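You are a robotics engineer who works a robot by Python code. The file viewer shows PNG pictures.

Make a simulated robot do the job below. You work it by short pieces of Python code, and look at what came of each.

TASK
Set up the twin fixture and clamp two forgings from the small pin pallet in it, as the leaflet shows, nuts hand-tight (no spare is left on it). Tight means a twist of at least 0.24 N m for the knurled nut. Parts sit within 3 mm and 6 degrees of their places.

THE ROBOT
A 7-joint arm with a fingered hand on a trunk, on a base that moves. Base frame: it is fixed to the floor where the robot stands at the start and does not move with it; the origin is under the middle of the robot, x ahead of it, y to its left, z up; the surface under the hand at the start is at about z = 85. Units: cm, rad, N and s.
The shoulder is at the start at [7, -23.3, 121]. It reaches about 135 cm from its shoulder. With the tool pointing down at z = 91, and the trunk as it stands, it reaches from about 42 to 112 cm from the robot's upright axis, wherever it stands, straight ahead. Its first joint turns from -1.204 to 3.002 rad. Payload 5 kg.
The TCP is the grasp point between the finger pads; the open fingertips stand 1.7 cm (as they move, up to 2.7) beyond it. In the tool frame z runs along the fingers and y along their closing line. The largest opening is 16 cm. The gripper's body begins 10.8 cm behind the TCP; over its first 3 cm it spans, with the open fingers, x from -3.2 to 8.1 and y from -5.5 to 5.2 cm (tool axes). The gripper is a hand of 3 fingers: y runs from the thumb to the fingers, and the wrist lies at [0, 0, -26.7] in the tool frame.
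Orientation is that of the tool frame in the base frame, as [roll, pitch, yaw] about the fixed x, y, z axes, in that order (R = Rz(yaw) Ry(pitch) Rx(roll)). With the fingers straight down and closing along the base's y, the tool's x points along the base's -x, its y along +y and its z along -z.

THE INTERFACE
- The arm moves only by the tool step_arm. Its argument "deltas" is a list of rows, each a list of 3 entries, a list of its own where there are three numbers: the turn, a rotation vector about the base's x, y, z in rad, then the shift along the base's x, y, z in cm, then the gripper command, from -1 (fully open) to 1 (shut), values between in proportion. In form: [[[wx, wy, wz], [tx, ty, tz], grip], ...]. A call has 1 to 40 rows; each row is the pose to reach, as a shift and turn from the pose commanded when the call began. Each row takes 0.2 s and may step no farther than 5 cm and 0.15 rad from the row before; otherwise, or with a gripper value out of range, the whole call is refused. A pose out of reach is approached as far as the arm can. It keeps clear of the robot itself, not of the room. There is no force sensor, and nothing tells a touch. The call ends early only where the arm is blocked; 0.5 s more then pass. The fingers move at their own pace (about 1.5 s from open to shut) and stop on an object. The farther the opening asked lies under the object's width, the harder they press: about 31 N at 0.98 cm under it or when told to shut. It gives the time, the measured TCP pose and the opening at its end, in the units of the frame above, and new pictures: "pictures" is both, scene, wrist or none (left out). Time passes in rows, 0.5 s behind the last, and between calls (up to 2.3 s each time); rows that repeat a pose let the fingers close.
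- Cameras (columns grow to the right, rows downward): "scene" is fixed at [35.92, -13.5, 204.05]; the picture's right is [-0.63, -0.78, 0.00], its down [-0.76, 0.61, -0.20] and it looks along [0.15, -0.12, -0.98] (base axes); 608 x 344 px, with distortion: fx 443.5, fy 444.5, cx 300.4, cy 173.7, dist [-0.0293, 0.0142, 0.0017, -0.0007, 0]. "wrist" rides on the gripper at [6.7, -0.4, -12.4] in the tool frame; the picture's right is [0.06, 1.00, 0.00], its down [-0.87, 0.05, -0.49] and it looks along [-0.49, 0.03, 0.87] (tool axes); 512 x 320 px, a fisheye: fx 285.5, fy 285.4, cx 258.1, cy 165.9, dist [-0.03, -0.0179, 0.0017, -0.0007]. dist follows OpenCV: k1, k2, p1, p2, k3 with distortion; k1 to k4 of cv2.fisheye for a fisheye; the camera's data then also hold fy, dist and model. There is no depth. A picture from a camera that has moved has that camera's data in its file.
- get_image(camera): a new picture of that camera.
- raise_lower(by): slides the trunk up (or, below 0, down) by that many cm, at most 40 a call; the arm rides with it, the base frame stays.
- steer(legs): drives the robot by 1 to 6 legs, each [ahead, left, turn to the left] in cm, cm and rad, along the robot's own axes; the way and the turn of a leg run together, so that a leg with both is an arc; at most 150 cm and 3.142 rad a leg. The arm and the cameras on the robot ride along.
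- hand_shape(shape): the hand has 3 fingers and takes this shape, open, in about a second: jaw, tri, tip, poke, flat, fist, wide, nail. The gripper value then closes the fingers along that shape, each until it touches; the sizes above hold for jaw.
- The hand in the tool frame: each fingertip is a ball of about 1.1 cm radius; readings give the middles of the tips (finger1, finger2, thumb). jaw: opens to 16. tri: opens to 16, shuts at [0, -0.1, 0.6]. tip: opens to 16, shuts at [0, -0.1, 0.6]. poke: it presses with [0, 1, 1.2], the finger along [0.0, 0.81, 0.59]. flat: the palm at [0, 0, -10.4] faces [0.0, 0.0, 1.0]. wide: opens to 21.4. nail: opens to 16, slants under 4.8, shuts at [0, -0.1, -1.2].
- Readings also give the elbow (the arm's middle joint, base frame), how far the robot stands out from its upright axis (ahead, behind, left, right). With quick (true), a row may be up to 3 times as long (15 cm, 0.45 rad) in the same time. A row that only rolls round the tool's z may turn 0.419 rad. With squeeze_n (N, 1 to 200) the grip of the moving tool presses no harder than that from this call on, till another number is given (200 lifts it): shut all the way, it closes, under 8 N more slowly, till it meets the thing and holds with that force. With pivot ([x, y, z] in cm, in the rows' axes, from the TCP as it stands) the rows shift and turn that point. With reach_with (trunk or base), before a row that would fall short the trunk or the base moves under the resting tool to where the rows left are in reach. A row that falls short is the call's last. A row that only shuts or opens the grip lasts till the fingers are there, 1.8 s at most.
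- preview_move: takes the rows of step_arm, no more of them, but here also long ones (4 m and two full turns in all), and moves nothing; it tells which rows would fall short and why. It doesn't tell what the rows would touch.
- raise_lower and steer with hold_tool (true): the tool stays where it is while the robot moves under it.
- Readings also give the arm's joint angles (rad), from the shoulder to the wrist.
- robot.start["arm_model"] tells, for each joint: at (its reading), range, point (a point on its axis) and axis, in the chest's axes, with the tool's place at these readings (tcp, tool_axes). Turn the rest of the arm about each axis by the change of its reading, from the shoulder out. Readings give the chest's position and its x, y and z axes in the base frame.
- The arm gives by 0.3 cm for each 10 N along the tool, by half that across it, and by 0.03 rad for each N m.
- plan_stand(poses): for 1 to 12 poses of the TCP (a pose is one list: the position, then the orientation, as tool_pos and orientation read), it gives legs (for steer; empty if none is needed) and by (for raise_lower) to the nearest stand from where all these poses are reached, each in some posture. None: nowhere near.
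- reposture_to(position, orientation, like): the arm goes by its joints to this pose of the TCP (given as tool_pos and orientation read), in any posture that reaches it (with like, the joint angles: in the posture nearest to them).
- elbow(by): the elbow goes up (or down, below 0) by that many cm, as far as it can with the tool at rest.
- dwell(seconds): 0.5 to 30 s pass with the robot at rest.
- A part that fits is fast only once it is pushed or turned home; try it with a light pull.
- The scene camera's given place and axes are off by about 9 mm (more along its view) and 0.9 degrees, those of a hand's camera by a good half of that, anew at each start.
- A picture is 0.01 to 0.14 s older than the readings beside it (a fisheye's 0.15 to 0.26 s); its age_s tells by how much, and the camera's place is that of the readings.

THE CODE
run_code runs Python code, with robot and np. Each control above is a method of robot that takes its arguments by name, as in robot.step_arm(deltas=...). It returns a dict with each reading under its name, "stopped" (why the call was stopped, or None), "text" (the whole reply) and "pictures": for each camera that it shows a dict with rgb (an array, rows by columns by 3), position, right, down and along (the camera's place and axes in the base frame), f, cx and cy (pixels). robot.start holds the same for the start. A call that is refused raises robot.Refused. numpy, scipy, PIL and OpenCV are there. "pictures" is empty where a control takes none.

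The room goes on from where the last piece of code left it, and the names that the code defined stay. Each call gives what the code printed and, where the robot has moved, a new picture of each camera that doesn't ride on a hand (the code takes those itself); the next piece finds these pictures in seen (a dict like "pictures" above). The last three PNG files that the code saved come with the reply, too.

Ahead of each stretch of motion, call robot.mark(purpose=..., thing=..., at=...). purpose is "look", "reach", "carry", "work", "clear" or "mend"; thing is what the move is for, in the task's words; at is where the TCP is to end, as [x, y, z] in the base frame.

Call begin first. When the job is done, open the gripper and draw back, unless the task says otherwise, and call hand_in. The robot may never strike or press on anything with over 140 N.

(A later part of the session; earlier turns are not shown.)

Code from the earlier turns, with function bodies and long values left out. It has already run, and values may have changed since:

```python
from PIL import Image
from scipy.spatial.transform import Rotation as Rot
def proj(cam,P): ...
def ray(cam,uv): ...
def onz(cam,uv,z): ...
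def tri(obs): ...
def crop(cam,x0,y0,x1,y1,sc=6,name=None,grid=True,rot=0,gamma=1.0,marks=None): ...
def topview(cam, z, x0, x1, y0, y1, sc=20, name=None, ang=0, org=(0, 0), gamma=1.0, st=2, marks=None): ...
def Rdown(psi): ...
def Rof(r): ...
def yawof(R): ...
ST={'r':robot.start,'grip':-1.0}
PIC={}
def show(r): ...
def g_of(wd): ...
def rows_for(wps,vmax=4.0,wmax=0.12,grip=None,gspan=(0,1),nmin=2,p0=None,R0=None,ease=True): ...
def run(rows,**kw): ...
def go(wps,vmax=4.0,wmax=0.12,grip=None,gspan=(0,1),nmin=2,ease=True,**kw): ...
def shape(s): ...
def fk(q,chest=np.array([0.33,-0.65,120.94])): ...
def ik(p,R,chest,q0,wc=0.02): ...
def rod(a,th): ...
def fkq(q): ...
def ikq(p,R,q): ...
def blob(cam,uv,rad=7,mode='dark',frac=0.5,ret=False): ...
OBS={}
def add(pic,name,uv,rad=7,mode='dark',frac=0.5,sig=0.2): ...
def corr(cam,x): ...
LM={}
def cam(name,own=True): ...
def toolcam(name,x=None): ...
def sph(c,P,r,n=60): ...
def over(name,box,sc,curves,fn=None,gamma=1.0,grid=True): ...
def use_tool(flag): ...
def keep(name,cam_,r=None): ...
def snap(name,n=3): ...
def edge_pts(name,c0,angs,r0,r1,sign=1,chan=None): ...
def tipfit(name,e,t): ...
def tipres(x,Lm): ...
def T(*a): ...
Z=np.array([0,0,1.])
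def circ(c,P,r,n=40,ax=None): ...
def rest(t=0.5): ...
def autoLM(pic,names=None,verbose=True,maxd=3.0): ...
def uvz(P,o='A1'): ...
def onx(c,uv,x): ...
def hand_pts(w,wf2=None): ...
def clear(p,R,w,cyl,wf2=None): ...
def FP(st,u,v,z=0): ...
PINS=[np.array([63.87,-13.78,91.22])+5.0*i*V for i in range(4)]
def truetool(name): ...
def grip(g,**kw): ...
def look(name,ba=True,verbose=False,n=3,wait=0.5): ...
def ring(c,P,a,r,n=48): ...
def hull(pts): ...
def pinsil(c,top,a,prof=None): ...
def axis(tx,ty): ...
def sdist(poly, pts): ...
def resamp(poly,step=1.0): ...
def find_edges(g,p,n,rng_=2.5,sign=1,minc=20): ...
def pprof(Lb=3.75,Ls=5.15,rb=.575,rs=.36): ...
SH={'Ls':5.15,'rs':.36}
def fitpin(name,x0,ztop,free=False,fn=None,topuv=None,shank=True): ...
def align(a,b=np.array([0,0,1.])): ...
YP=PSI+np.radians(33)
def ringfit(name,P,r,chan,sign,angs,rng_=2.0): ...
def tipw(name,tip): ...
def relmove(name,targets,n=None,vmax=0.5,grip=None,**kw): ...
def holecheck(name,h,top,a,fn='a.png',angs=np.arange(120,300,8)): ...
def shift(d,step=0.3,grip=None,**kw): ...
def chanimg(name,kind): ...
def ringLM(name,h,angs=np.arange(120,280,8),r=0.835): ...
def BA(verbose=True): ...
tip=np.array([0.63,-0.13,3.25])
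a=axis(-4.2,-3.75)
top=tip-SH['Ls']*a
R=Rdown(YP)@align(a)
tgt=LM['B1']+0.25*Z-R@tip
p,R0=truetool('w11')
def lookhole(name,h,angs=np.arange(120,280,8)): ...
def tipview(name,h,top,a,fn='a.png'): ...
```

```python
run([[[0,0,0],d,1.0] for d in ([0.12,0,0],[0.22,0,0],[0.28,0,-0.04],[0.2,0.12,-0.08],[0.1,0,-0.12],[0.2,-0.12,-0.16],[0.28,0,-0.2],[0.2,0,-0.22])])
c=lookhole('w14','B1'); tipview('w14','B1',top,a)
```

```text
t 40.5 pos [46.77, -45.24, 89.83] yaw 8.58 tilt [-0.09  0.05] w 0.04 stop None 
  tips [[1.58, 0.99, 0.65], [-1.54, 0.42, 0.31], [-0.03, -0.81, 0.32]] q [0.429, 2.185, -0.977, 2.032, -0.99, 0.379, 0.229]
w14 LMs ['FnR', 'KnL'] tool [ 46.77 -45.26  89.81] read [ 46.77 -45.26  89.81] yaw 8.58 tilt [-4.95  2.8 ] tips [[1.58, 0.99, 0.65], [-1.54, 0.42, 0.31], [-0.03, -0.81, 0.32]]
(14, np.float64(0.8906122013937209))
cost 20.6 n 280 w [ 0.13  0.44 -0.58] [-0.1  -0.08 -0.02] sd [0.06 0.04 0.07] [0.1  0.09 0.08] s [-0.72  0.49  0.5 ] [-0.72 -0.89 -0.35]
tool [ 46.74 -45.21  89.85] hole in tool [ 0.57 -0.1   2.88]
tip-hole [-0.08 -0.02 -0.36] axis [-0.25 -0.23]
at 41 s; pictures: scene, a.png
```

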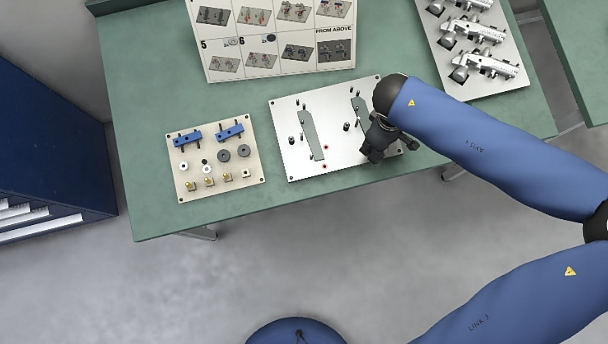

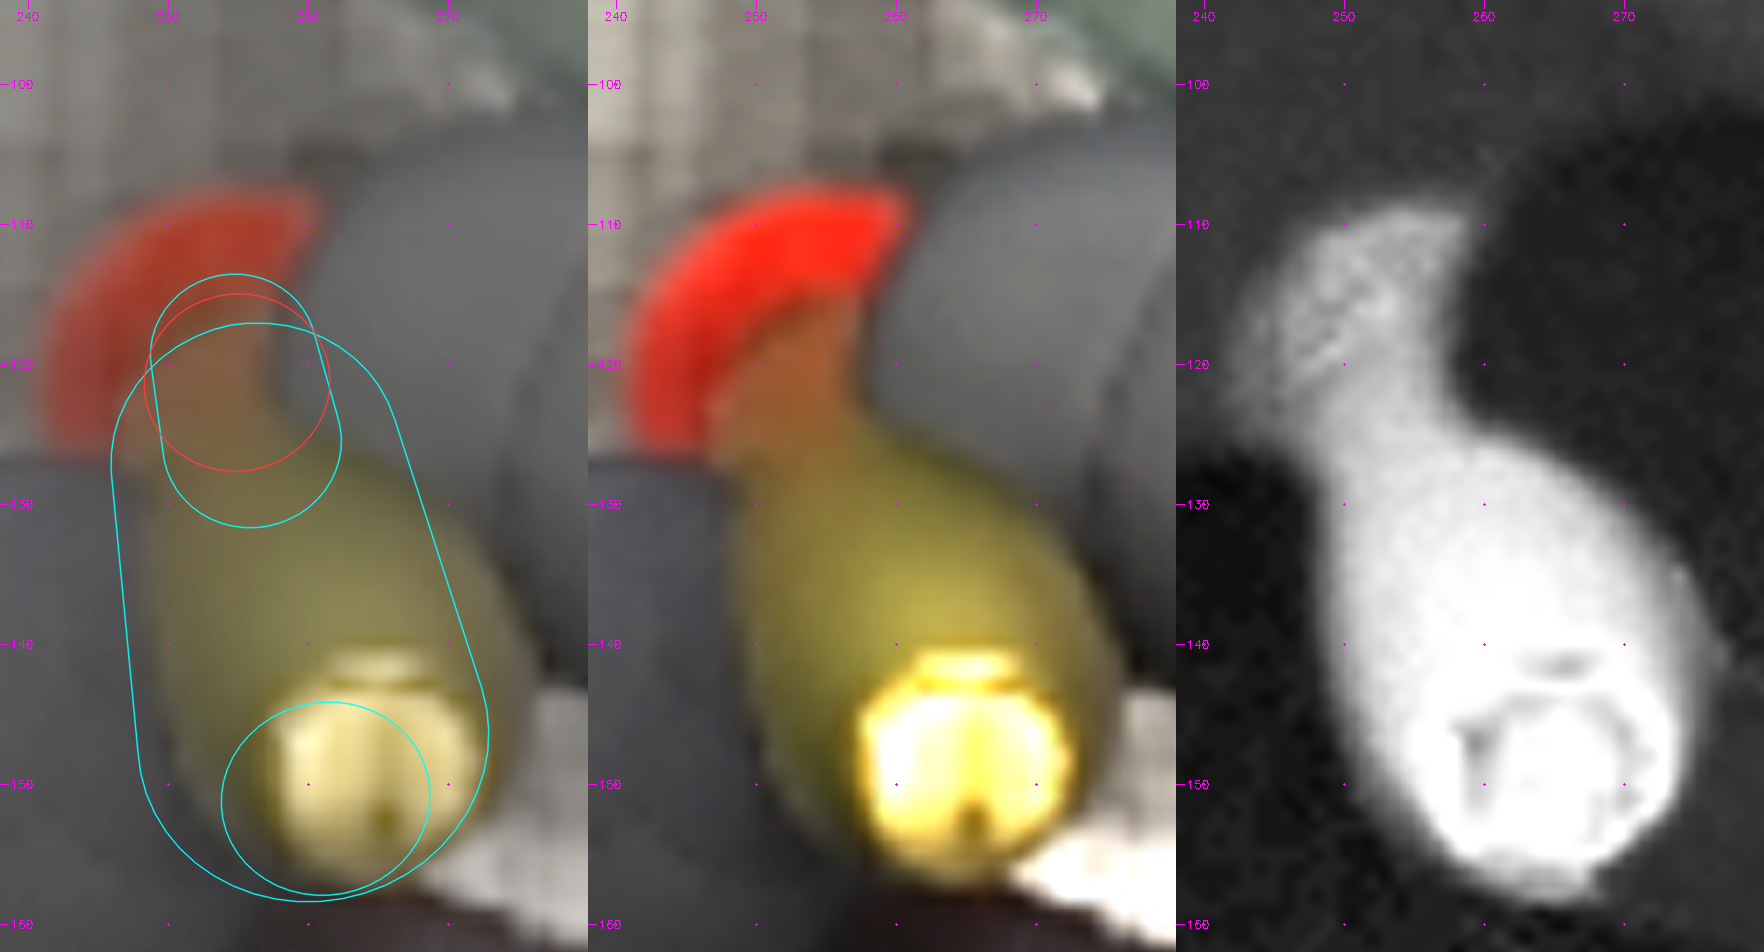

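```python
robot.mark(purpose='clear',thing='locating pin',at=[46.75,-45.2,89.9])
grip(g_of(1.9))
c=look('w15',ba=False,n=5)
for k in [k for k in OBS if k[0]=='w15' and k[1]!='FnR']: del OBS[k]
ringLM('w15','B1'); BA(False)
cw=cam('w15'); dn=np.array([0,0,-1.])
im1=over('w15',(230,95,290,170),14,pinsil(cw,LM['B1']+3.77*Z,dn)[::2],gamma=.55)
im2=crop(c,230,95,290,170,14,gamma=.55)
Image.fromarray(np.hstack([im1,im2])).save('a.png')
```

```text
t 43.3 pos [46.81, -45.24, 89.77] yaw 8.65 tilt [-0.08  0.05] w 1.83 stop None 
  tips [[1.54, 2.02, 0.55], [-1.56, 1.99, 0.73], [-0.1, -2.14, 0.54]] q [0.431, 2.187, -0.979, 2.035, -0.986, 0.374, 0.23]
w15 LMs ['FnR', 'KnL'] tool [ 46.8  -45.23  89.78] read [ 46.8  -45.23  89.78] yaw 8.65 tilt [-4.84  2.81] tips [[1.54, 2.02, 0.55], [-1.56, 1.99, 0.73], [-0.1, -2.14, 0.54]]
cost 21.6 n 290 w [ 0.13  0.44 -0.58] [-0.1  -0.09 -0.01] sd [0.06 0.04 0.07] [0.1  0.09 0.08] s [-0.73  0.49  0.49] [-0.72 -0.88 -0.34]
at 44 s; pictures: scene, a.png
```

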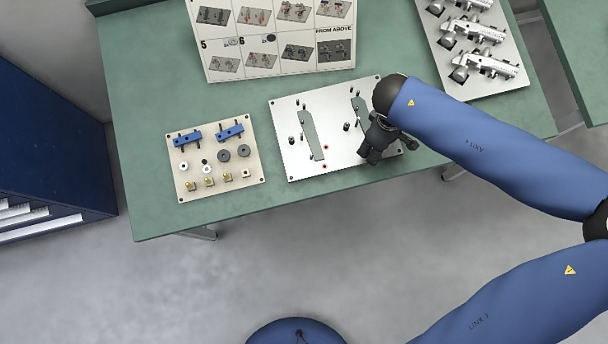

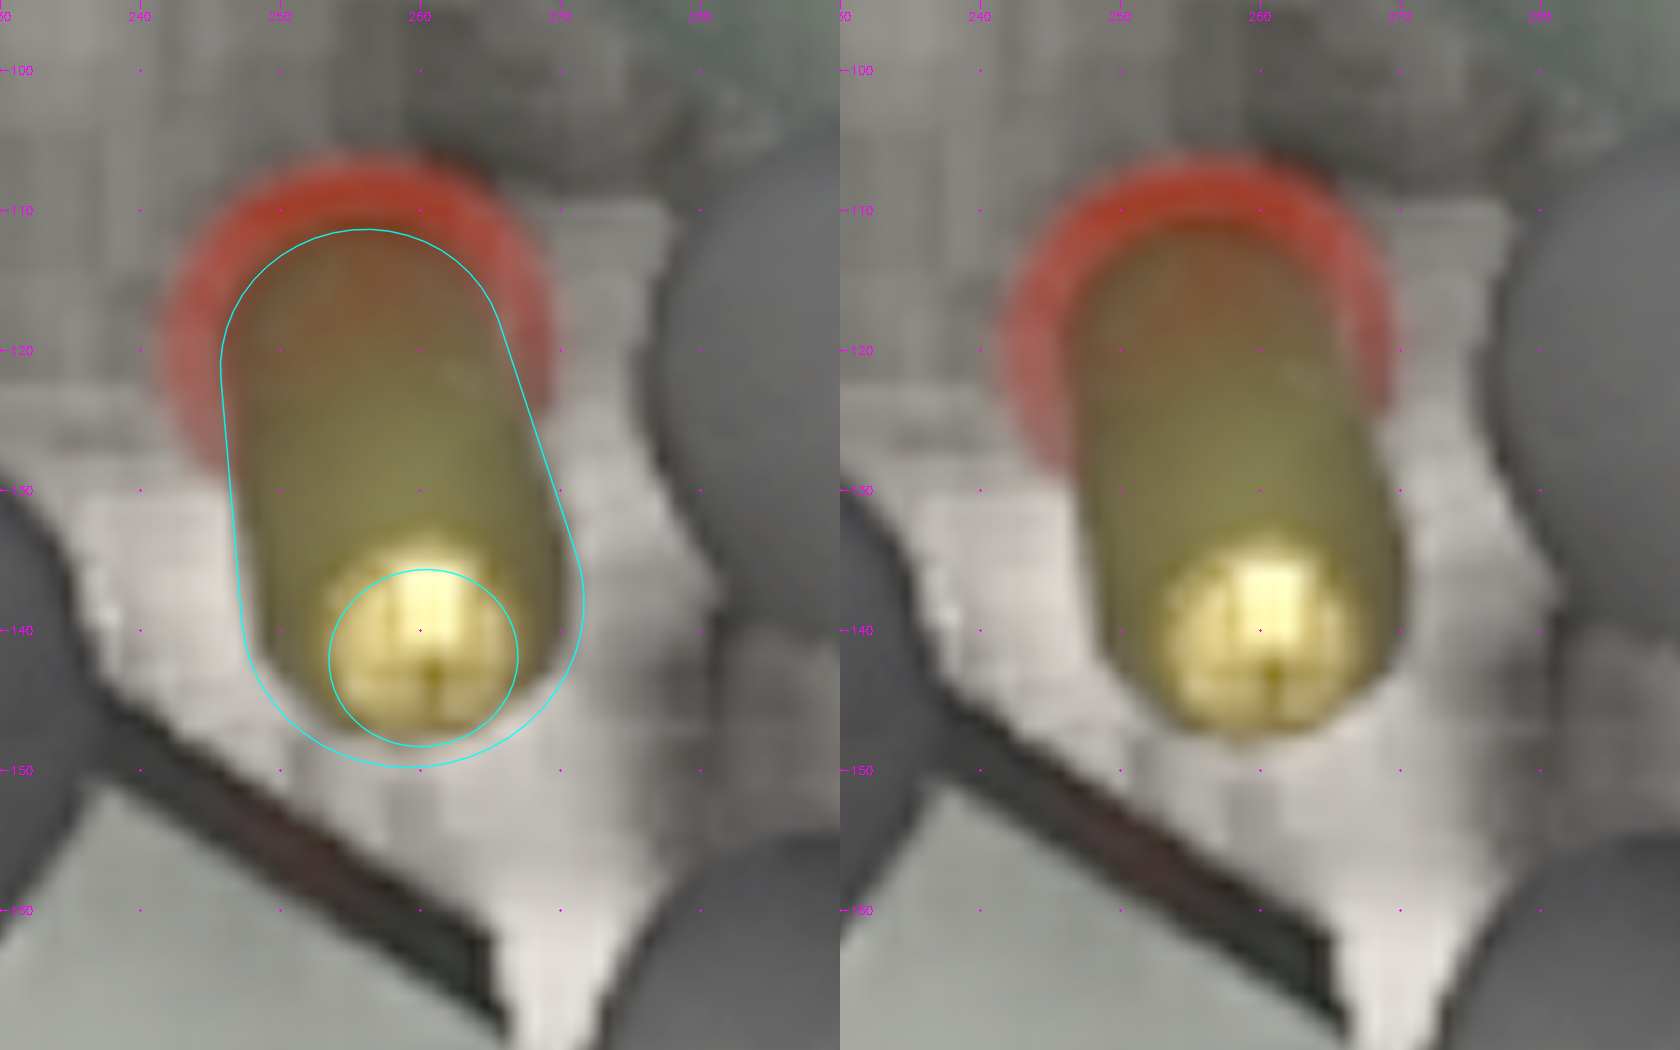

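```python
RP=Rdown(YP); OFF=np.array([0.78,0.08,0])
def gofrom(name,wps,vmax=3.8,wmax=0.12,grip=None,gspan=(0,1),**kw):
    p,R=truetool(name); return run(rows_for(wps,vmax,wmax,grip,gspan,p0=p,R0=R),**kw)
def slowend(name,wps,pend,Rend,h=3.0,vmax=3.8,wmax=0.12,grip=None,gspan=(0,1),steps=(0.42,0.72,0.92,1.0),**kw):
    """fast through wps to h above pend, then slower straight down, in one call"""
    p,R=truetool(name) if isinstance(name,str) else name
    rows=rows_for(wps+[(pend+h*Z,Rend)],vmax,wmax,grip,gspan,p0=p,R0=R)
    last=rows[-1]
    rows+=[[last[0],(np.array(last[1])-h*s*Z).tolist(),last[2]] for s in steps]
    return rows
def to_pin(frm,i,name):
    p0,_=truetool(frm); pg=PINS[i]-RP@OFF; pg[2]=90.6
    robot.mark(purpose='reach',thing='locating pin',at=pg.round(2).tolist())
    wps=[(p0+3.5*Z,None),(np.r_[p0[:2]*.8+pg[:2]*.2,97.3],RP),(np.r_[p0[:2]*.13+pg[:2]*.87,96.3],RP)]
    run(slowend(frm,wps,pg,RP,3.0,grip=g_of(2.2),gspan=(0.2,0.5)))
    c=look(name); pt,Rt=truetool(name); tc=toolcam(name); cw=cam(name); print('pin in tool',Rt.T@(PINS[i]-pt))
    over(name,(200,90,320,180),11,[(sph(tc,t,1.03),0) for t in c['tips']]+[(s_,2) for s_ in pinsil(cw,PINS[i],-Z,pprof())[::2]],'a.png',gamma=0.7)
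to_pin('w15',3,'w16')
```

```text
t 49.1 pos [70.83, -0.26, 90.62] yaw 8.69 tilt [-0.    0.01] w 2.08 stop None 
  tips [[1.47, 2.0, 0.68], [-1.47, 2.05, 0.7], [-0.02, -2.3, 0.55]] q [-0.668, 2.344, 0.38, 2.093, -0.901, 0.295, 1.138]
cost 24.1 n 298 w [ 0.15  0.45 -0.55] [-0.09 -0.1   0.03] sd [0.06 0.04 0.08] [0.1  0.09 0.08] s [-0.8   0.49  0.58] [-0.72 -0.86 -0.28]
w16 LMs ['KfL'] tool [70.77 -0.15 90.56] read [70.83 -0.26 90.62] yaw 8.80 tilt [-0.09  0.26] tips [[1.47, 2.0, 0.68], [-1.47, 2.05, 0.7], [-0.02, -2.3, 0.55]]
pin in tool [ 0.73  0.16 -0.66]
at 50 s; pictures: scene, a.png
```

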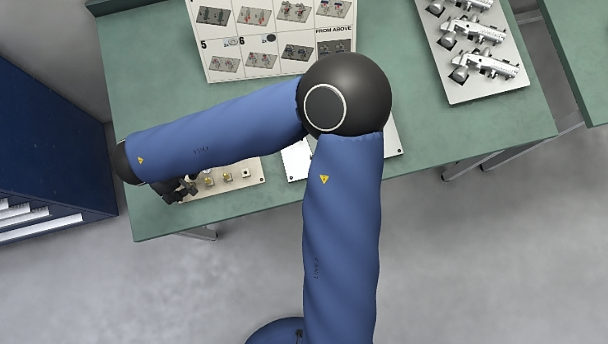

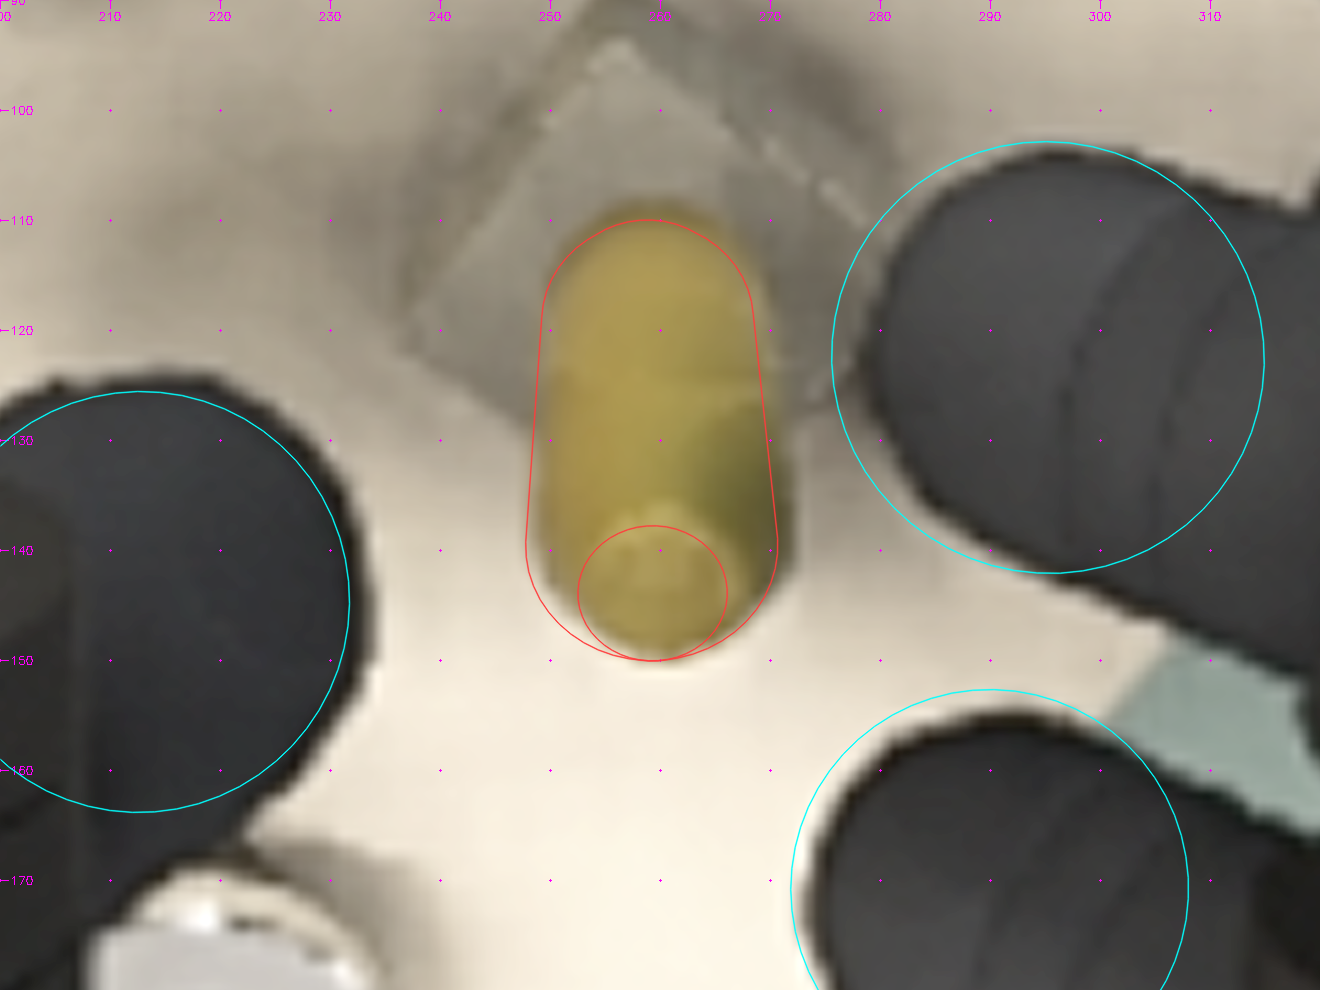

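```python
pt,Rt=truetool('w16'); d=Rt@np.array([0,0.17,0])
run([[[0,0,0],d.tolist(),g_of(2.2)],[[0,0,0],d.tolist(),g_of(0.25)]],squeeze_n=8)
c=look('w17',ba=False); tc=toolcam('w17')
over('w17',(200,90,320,180),11,[(sph(tc,t,1.03),0) for t in c['tips']],'a.png',gamma=0.7)
```

```text
t 51.3 pos [70.79, 0.17, 90.46] yaw 8.69 tilt [-0.    0.01] w 0.17 stop None 
  tips [[1.49, 1.4, 0.7], [-1.48, 0.51, 0.43], [-0.02, -1.1, 0.34]] q [-0.67, 2.347, 0.382, 2.093, -0.899, 0.295, 1.143]
w17 LMs ['KfL'] tool [70.8   0.16 90.46] read [70.8   0.16 90.46] yaw 8.69 tilt [-0.    0.38] tips [[1.49, 1.4, 0.7], [-1.48, 0.51, 0.43], [-0.02, -1.1, 0.34]]
at 52 s; pictures: scene, a.png
```

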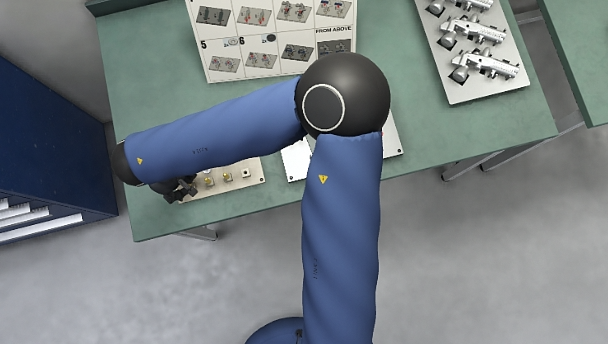

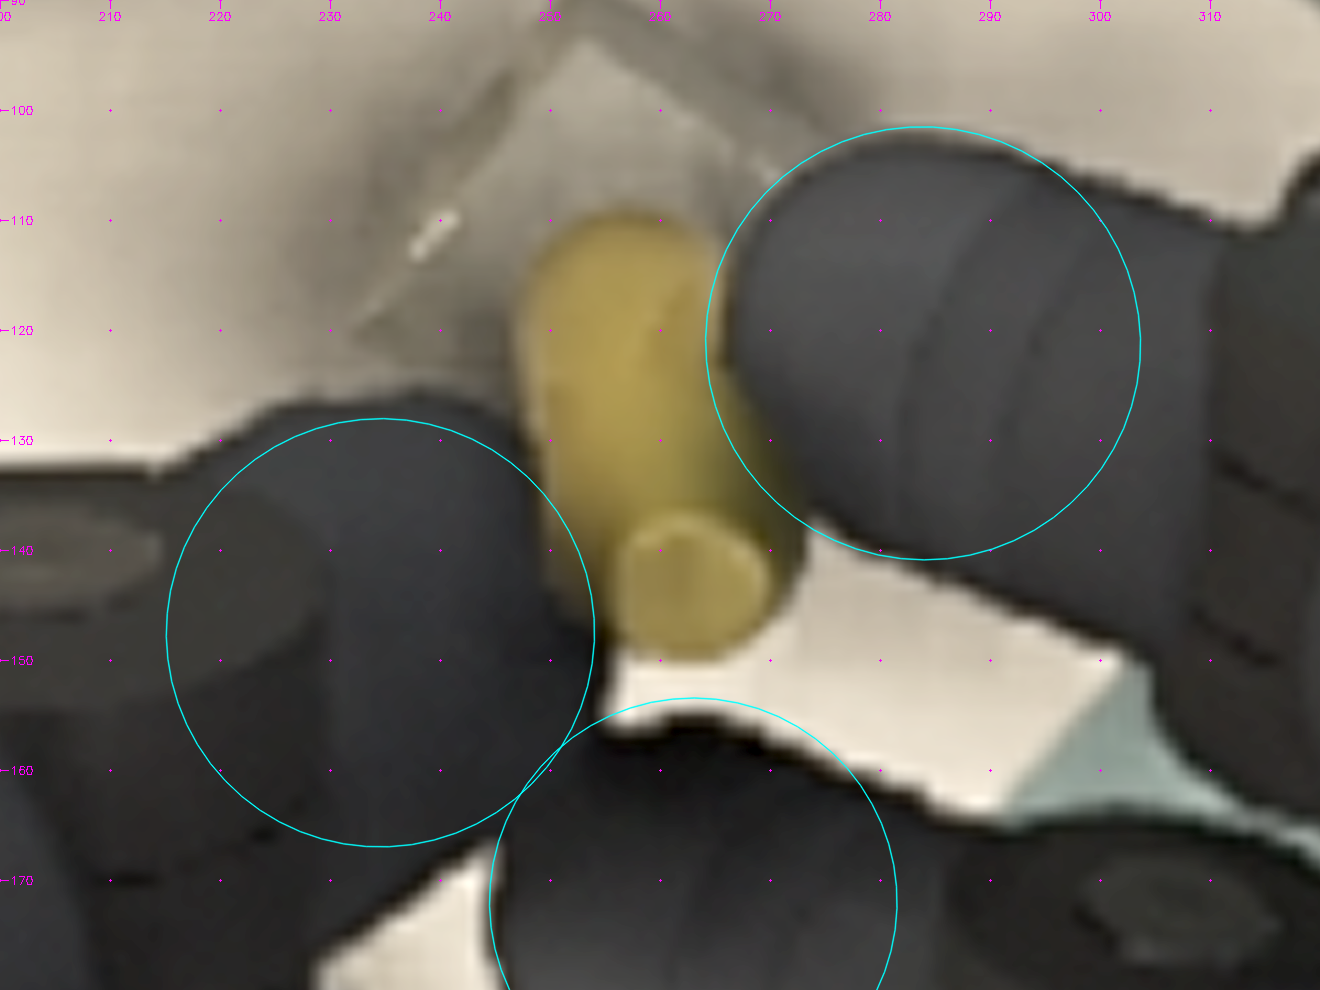

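```python
SH.update(Ls=4.95,rs=.375)
def pprof(Lb=3.75,Ls=4.95,rb=.575,rs=.375): return {'body':[(0,.33),(.5,rb),(Lb-.25,rb),(Lb,rb-.07)],'shank':[(Lb,rs),(Ls-.06,rs),(Ls,rs-.05)]}
def carry_pin(frm,h,name,dy=0.0):
    p0,R0=truetool(frm); a=axis(0,-2.5); tip=np.array([0.78,-0.02,4.3]); R=RP@align(a)
    pe=LM[h]+2.5*Z-R@tip
    robot.mark(purpose='carry',thing='locating pin',at=(pe-3.6*Z).round(2).tolist())
    d=R0@np.array([0,dy,0])
    rows=[[[0,0,0],(d+z*Z).tolist(),ST['grip']] for z in (0.15,0.6,1.3,2.2)]
    p1=p0+d+2.2*Z
    r2=rows_for([(p1+3*Z,None),(np.r_[p0[:2]*.75+pe[:2]*.25,99.3],None),(np.r_[p0[:2]*.12+pe[:2]*.88,99.0],R),(pe+1.5*Z,R),(pe,R)],3.6,p0=p1,R0=R0)
    rows+=[[r[0],(np.array(r[1])+p1-p0).tolist(),r[2]] for r in r2]
    run(rows)
    return lookhole(name,h,np.arange(0,360,10))
c=carry_pin('w17','B2','w18',-0.18)
x,top,a=fitpin('w18',(0.78,0.2,0,-2.5),-0.7,False,'a.png')
crop(c,180,50,340,190,8,'b.png',gamma=.7)
```

```text
t 56.9 pos [50.27, -48.84, 93.99] yaw 9.02 tilt [-0.01  0.04] w 0.19 stop None 
  tips [[1.47, 1.41, 0.64], [-1.48, 0.51, 0.43], [-0.02, -1.1, 0.34]] q [0.499, 2.189, -0.948, 1.95, -1.044, 0.4, 0.155]
w18 LMs ['FnL', 'FnR', 'KnR', 'KnL', 'B1', 'B2'] tool [ 50.29 -48.83  93.98] read [ 50.29 -48.83  93.98] yaw 9.02 tilt [-0.56  2.03] tips [[1.47, 1.41, 0.64], [-1.48, 0.51, 0.43], [-0.02, -1.1, 0.34]]
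(30, np.float64(0.85579247997638))
cost 26.4 n 320 w [ 0.16  0.45 -0.56] [-0.07 -0.14  0.03] sd [0.06 0.04 0.07] [0.09 0.08 0.07] s [-0.83  0.46  0.52] [-0.73 -0.84 -0.28]
tool [ 50.37 -48.78  93.91] hole in tool [ 0.55 -0.23  6.88]
pin [ 0.69  0.28  1.5  -4.31  4.95  0.37] n 65 rms 0.23 tip [ 0.82 -0.09  4.23]
at 57 s; pictures: scene, a.png, b.png
```

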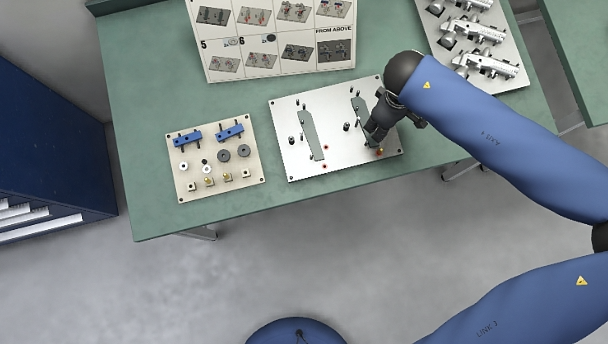

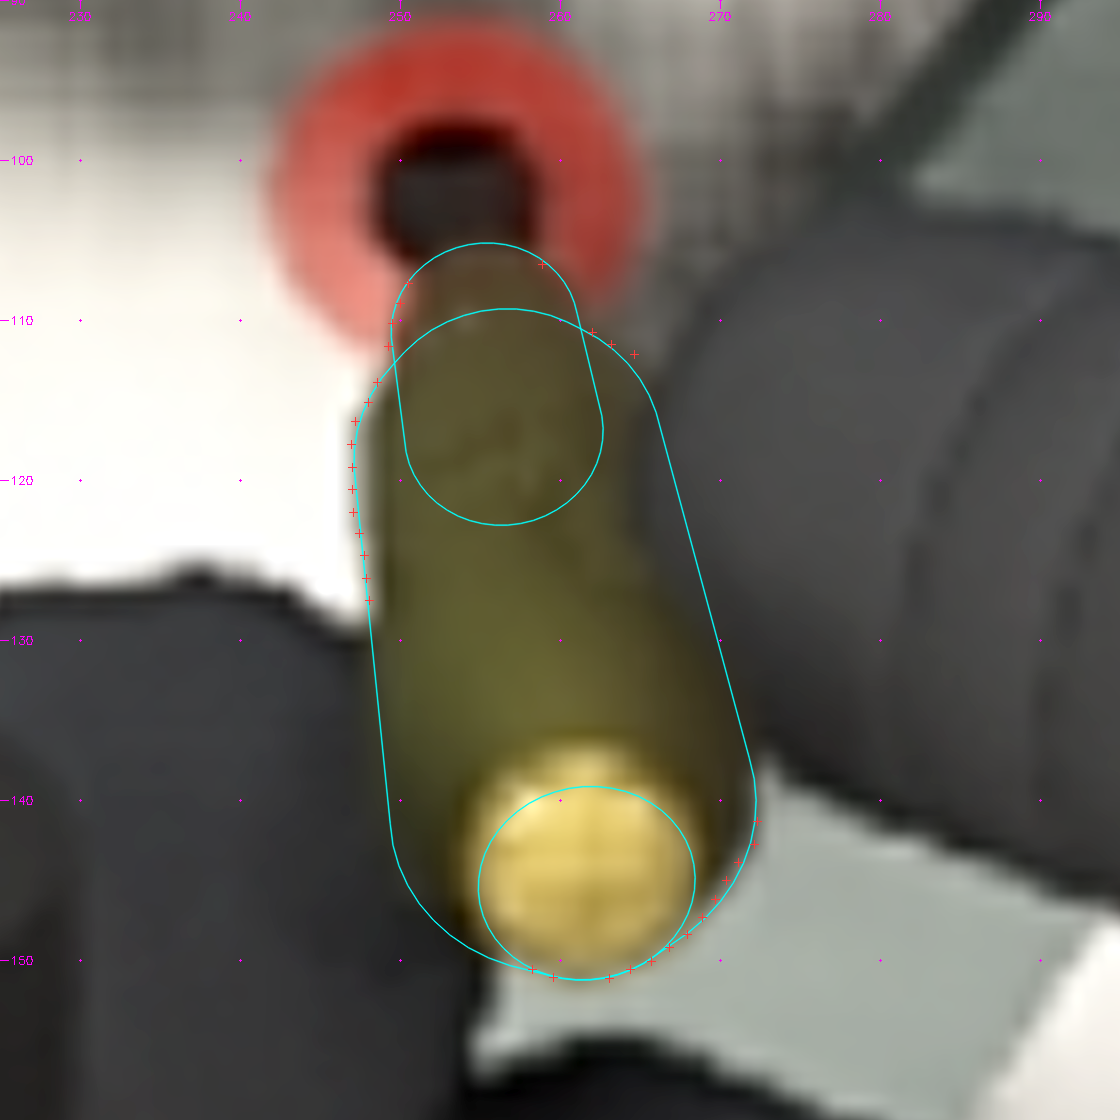

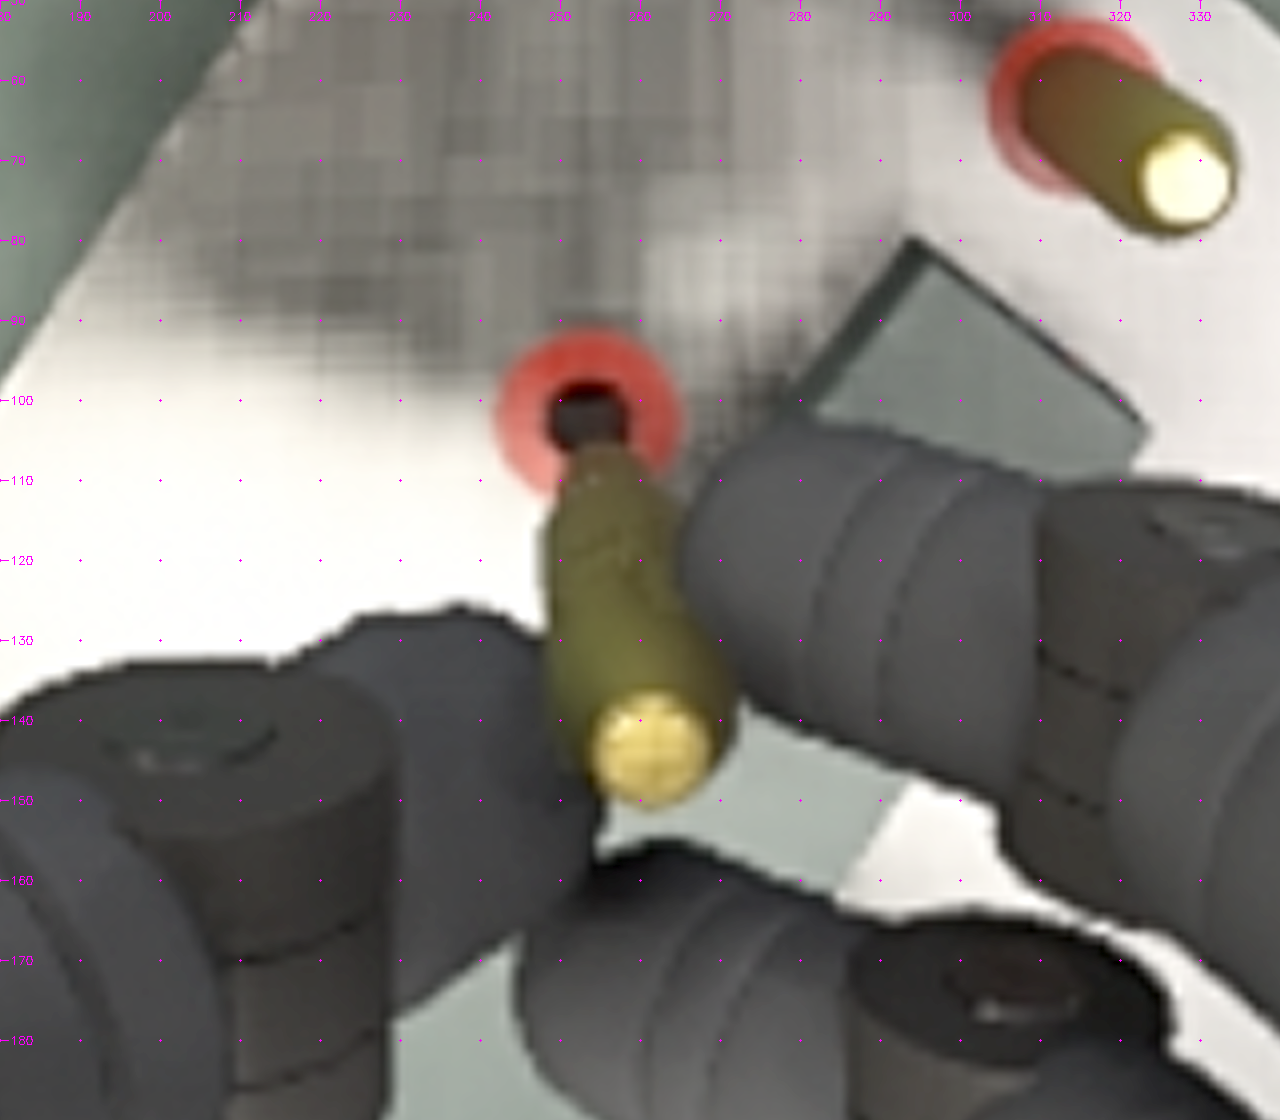

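```python
SH['Ls']=5.1
def pin_from(name,topuv,edgeuv,ztop,gap=0.035):
    tc=toolcam(name); top=onz(tc,topuv,ztop)[0]; e=onz(tc,edgeuv,ztop+SH['Ls'])[0]
    tip=e+np.array([gap-0.40,0,0]); a=tip-top; a/=np.linalg.norm(a)
    print('top',top,'tip',tip,'lean',np.degrees(np.arctan(a[:2]/a[2]))); return top,tip,a
def hover(frm,h,tip,a,hh=0.3,vmax=0.8):
    R=RP@align(a); tc=toolcam(frm); rd=R@(tip-tc['position']); rd=rd/-rd[2]
    tgt=LM[h]-hh*rd-R@tip; p,R0=truetool(frm)
    rows=rows_for([(tgt+0.35*Z,R)],vmax,0.03,p0=p,R0=R0); l=rows[-1]
    rows+=[[l[0],(np.array(l[1])-z*Z).tolist(),l[2]] for z in (0.22,0.35)]
    run(rows); return rd
def rayerr(name,h,tip):
    cw=cam(name); t=tipw(name,tip); hit=onz(cw,proj(cw,t),LM[h][2])[0]
    print('height %.2f'%(t[2]-LM[h][2]),'miss along the ray',hit-LM[h]); return hit-LM[h],t[2]-LM[h][2]
top,tip,a=pin_from('w18',(261.7,144.0),(255.7,105.9),-0.72)
rd=hover('w18','B2',tip,a)
c=lookhole('w19','B2',np.arange(100,300,8)); tipview('w19','B2',tip-SH['Ls']*a,a); miss,hh=rayerr('w19','B2',tip)
```

```text
top [ 0.77  0.28 -0.72] tip [ 0.71 -0.08  4.38] lean [-0.62 -3.97]
t 59.3 pos [50.69, -49.15, 91.65] yaw 8.91 tilt [-0.03  0.07] w 0.19 stop None 
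  tips [[1.47, 1.41, 0.64], [-1.48, 0.51, 0.43], [-0.02, -1.1, 0.34]] q [0.489, 2.154, -0.97, 1.911, -1.031, 0.417, 0.134]
w19 LMs ['FnL', 'KnR', 'KnL', 'A1'] tool [ 50.72 -49.17  91.66] read [ 50.72 -49.17  91.66] yaw 8.91 tilt [-1.5   4.03] tips [[1.47, 1.41, 0.64], [-1.48, 0.51, 0.43], [-0.02, -1.1, 0.34]]
(23, np.float64(0.8441730459897907))
cost 26.9 n 332 w [ 0.16  0.46 -0.56] [-0.06 -0.15  0.04] sd [0.06 0.04 0.07] [0.09 0.08 0.07] s [-0.85  0.46  0.53] [-0.74 -0.83 -0.28]
tool [ 50.75 -49.22  91.65] hole in tool [0.82 0.17 4.64]
tip-hole [ 0.15 -0.25  0.24] axis [-0.27  0.16]
height 0.24 miss along the ray [ 0.23 -0.22  0.  ]
at 60 s; pictures: scene, a.png
```

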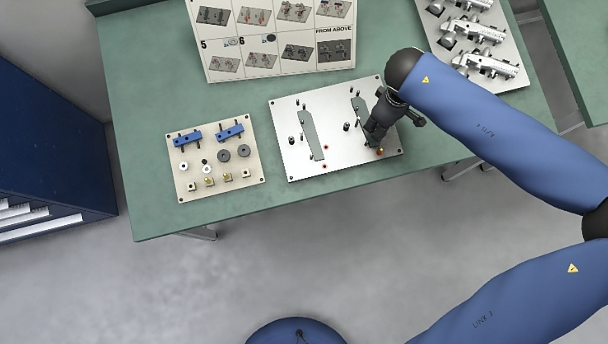

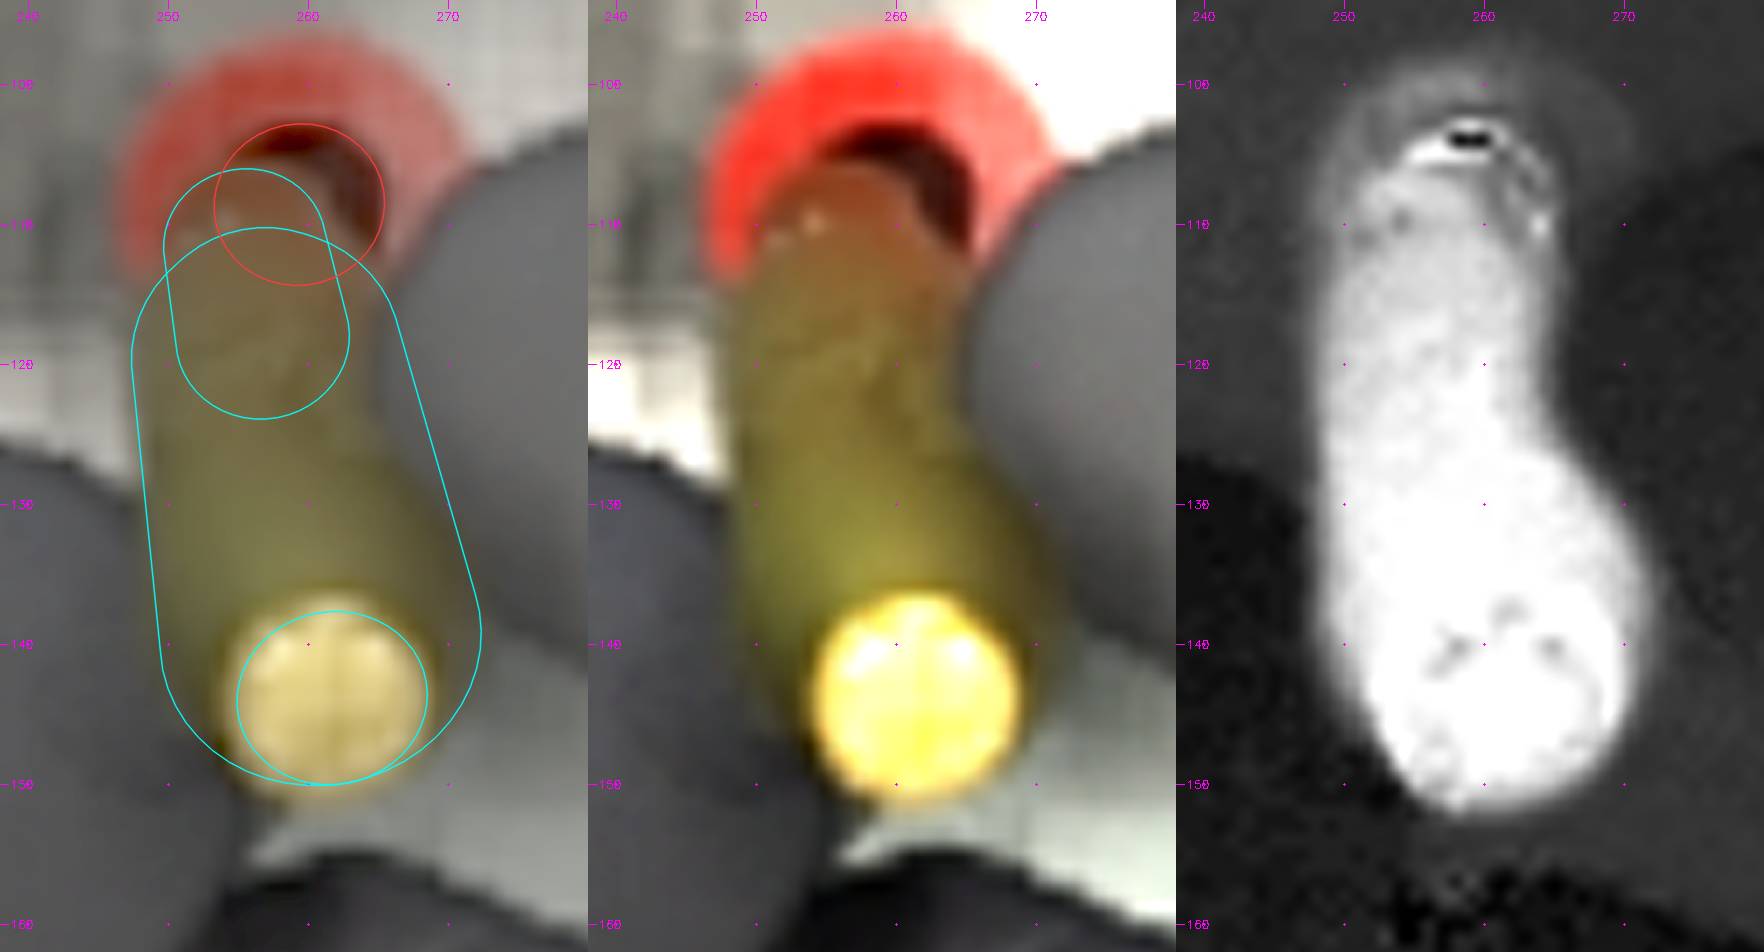

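```python
CM={'p':truetool('w19')[0].copy(),'R':truetool('w19')[1].copy()}; LOG=[]
def run(rows,**kw):
    r=robot.step_arm(deltas=rows,**kw); ST['r']=r; ST['grip']=rows[-1][2]
    CM['p']=CM['p']+np.array(rows[-1][1]); CM['R']=Rot.from_rotvec(rows[-1][0]).as_matrix()@CM['R']
    show(r); print('  read-cmd',np.array(r['tool_pos'])-CM['p'],np.degrees(Rot.from_matrix(Rof(r)@CM['R'].T).as_rotvec())); return r
robot.mark(purpose='carry',thing='locating pin',at=[50.6,-49.0,90.3])
run([[[0,0,0],(-miss*k).tolist(),ST['grip']] for k in (0.6,1.0)])
c=lookhole('w20','B2',np.arange(100,300,8)); tipview('w20','B2',tip-SH['Ls']*a,a); miss,hh=rayerr('w20','B2',tip); print(truetool('w20')[0]-CM['p'])
```

```text
t 60.4 pos [50.46, -48.97, 91.62] yaw 8.92 tilt [-0.02  0.07] w 0.19 stop None 
  tips [[1.47, 1.41, 0.64], [-1.48, 0.51, 0.43], [-0.02, -1.1, 0.34]] q [0.494, 2.155, -0.976, 1.92, -1.028, 0.414, 0.138]
  read-cmd [-0.06  0.03 -0.03] [-0.05 -0.12  0.  ]
w20 LMs ['FnL', 'FnR', 'KnR', 'KnL', 'A1'] tool [ 50.45 -48.96  91.6 ] read [ 50.45 -48.96  91.6 ] yaw 9.03 tilt [-1.4   4.04] tips [[1.47, 1.41, 0.64], [-1.48, 0.51, 0.43], [-0.02, -1.1, 0.34]]
(25, np.float64(0.8351183810314476))
cost 27.4 n 346 w [ 0.17  0.46 -0.56] [-0.05 -0.17  0.04] sd [0.06 0.04 0.07] [0.09 0.07 0.07] s [-0.87  0.45  0.54] [-0.74 -0.82 -0.28]
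tool [ 50.46 -48.97  91.57] hole in tool [ 0.58 -0.11  4.53]
tip-hole [-0.13 -0.    0.16] axis [-0.17  0.19]
height 0.16 miss along the ray [-0.08  0.02  0.  ]
[-0.06  0.03 -0.08]
at 61 s; pictures: scene, a.png
```

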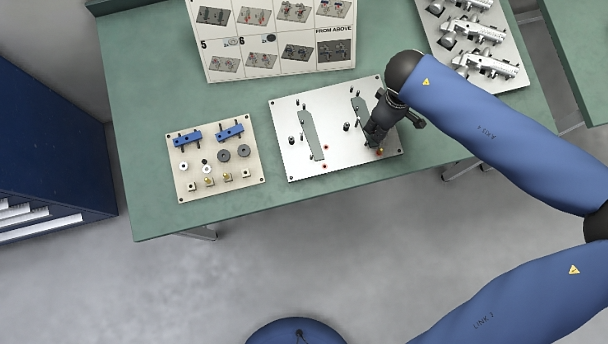

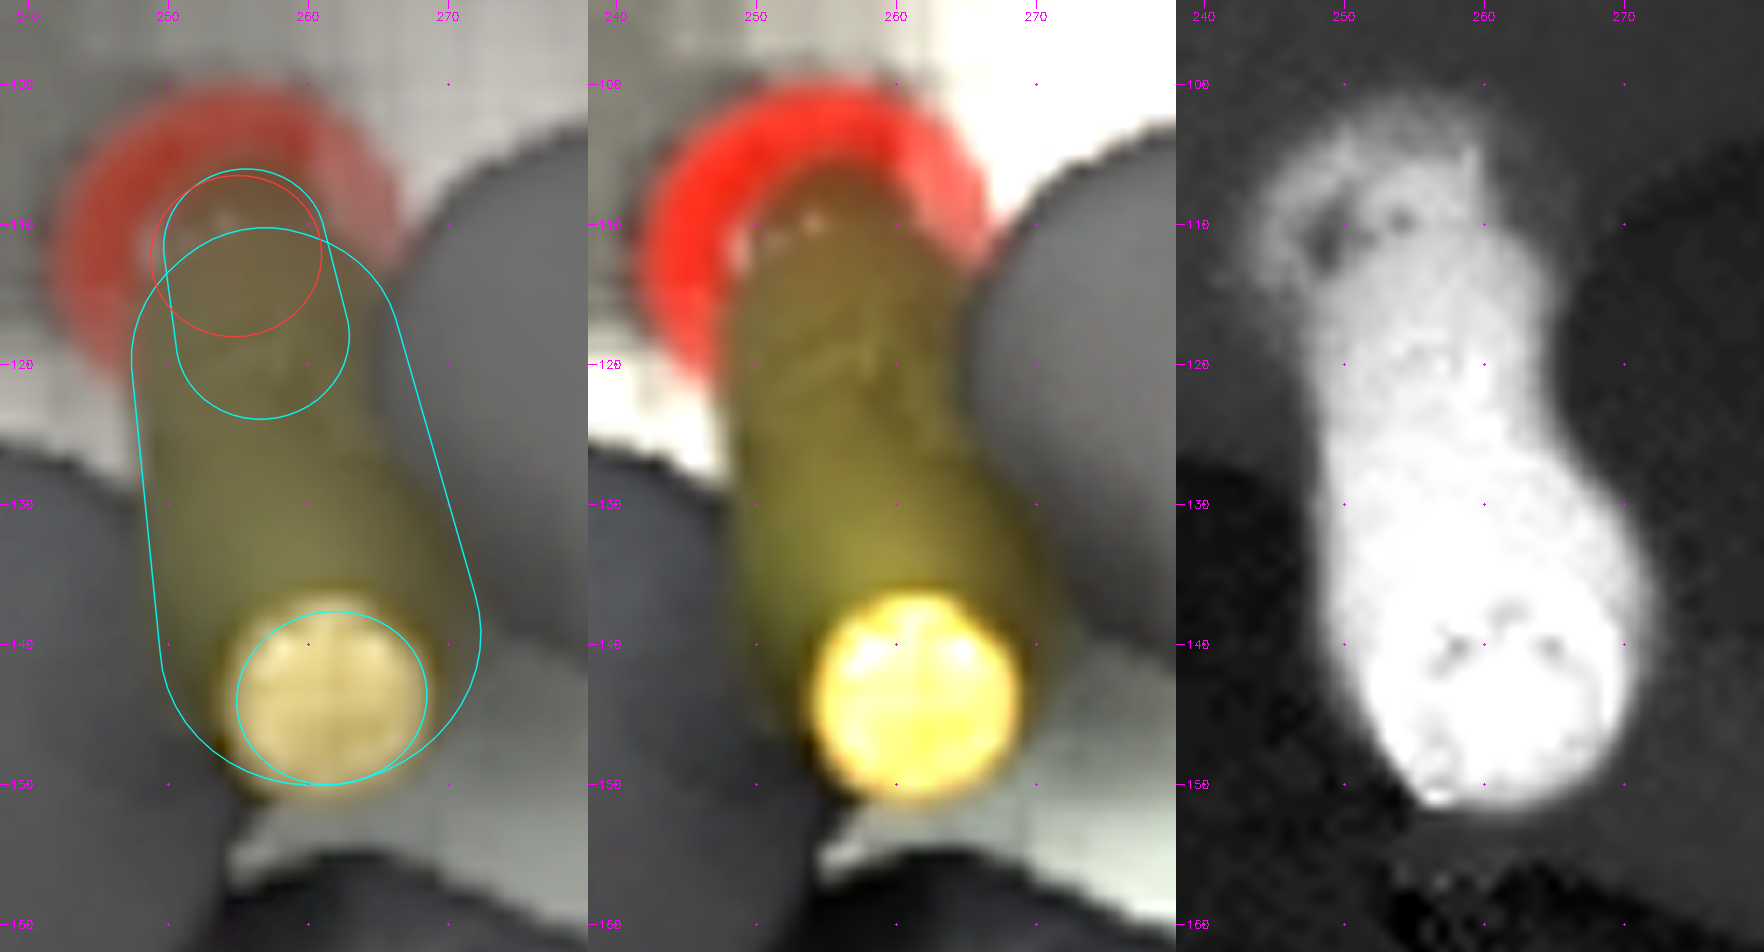

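```python
def enter(miss,hh,rd,depth=0.55):
    d0=-miss; rows=[d0+rd*hh*0.4, d0+rd*(hh+0.0), d0+rd*(hh+0.1)]
    b=rows[-1]; n=int(np.ceil((depth-0.1)/0.17))
    rows+=[b-Z*(depth-0.1)*(i+1)/n for i in range(n)]
    run([[[0,0,0],d.tolist(),ST['grip']] for d in rows])
robot.mark(purpose='work',thing='locating pin',at=[50.6,-49.0,90.3])
print(rd); enter(miss,hh,rd,0.6)
c=lookhole('w21','B2',np.arange(100,280,8)); tipview('w21','B2',tip-SH['Ls']*a,a); print(truetool('w21')[0]-CM['p'])
```

```text
[ 0.31  0.13 -1.  ]
t 62.4 pos [50.61, -48.92, 90.81] yaw 8.96 tilt [-0.03  0.07] w 0.19 stop None 
  tips [[1.47, 1.41, 0.64], [-1.48, 0.51, 0.43], [-0.02, -1.1, 0.34]] q [0.49, 2.145, -0.981, 1.918, -1.023, 0.403, 0.143]
  read-cmd [-0.07  0.07 -0.08] [-0.02  0.06  0.06]
w21 LMs ['FnL', 'KnR', 'KnL', 'A1'] tool [ 50.6  -48.91  90.83] read [ 50.6  -48.91  90.83] yaw 8.96 tilt [-1.56  3.96] tips [[1.47, 1.41, 0.64], [-1.48, 0.51, 0.43], [-0.02, -1.1, 0.34]]
(23, np.float64(0.8274702300365925))
cost 28.4 n 358 w [ 0.17  0.46 -0.56] [-0.04 -0.18  0.05] sd [0.05 0.04 0.07] [0.09 0.07 0.07] s [-0.91  0.44  0.53] [-0.75 -0.8  -0.27]
tool [ 50.64 -48.86  90.8 ] hole in tool [ 0.79 -0.13  3.76]
tip-hole [ 0.05  0.11 -0.62] axis [-0.32  0.11]
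[-0.04  0.13 -0.1 ]
at 63 s; pictures: scene, a.png
```

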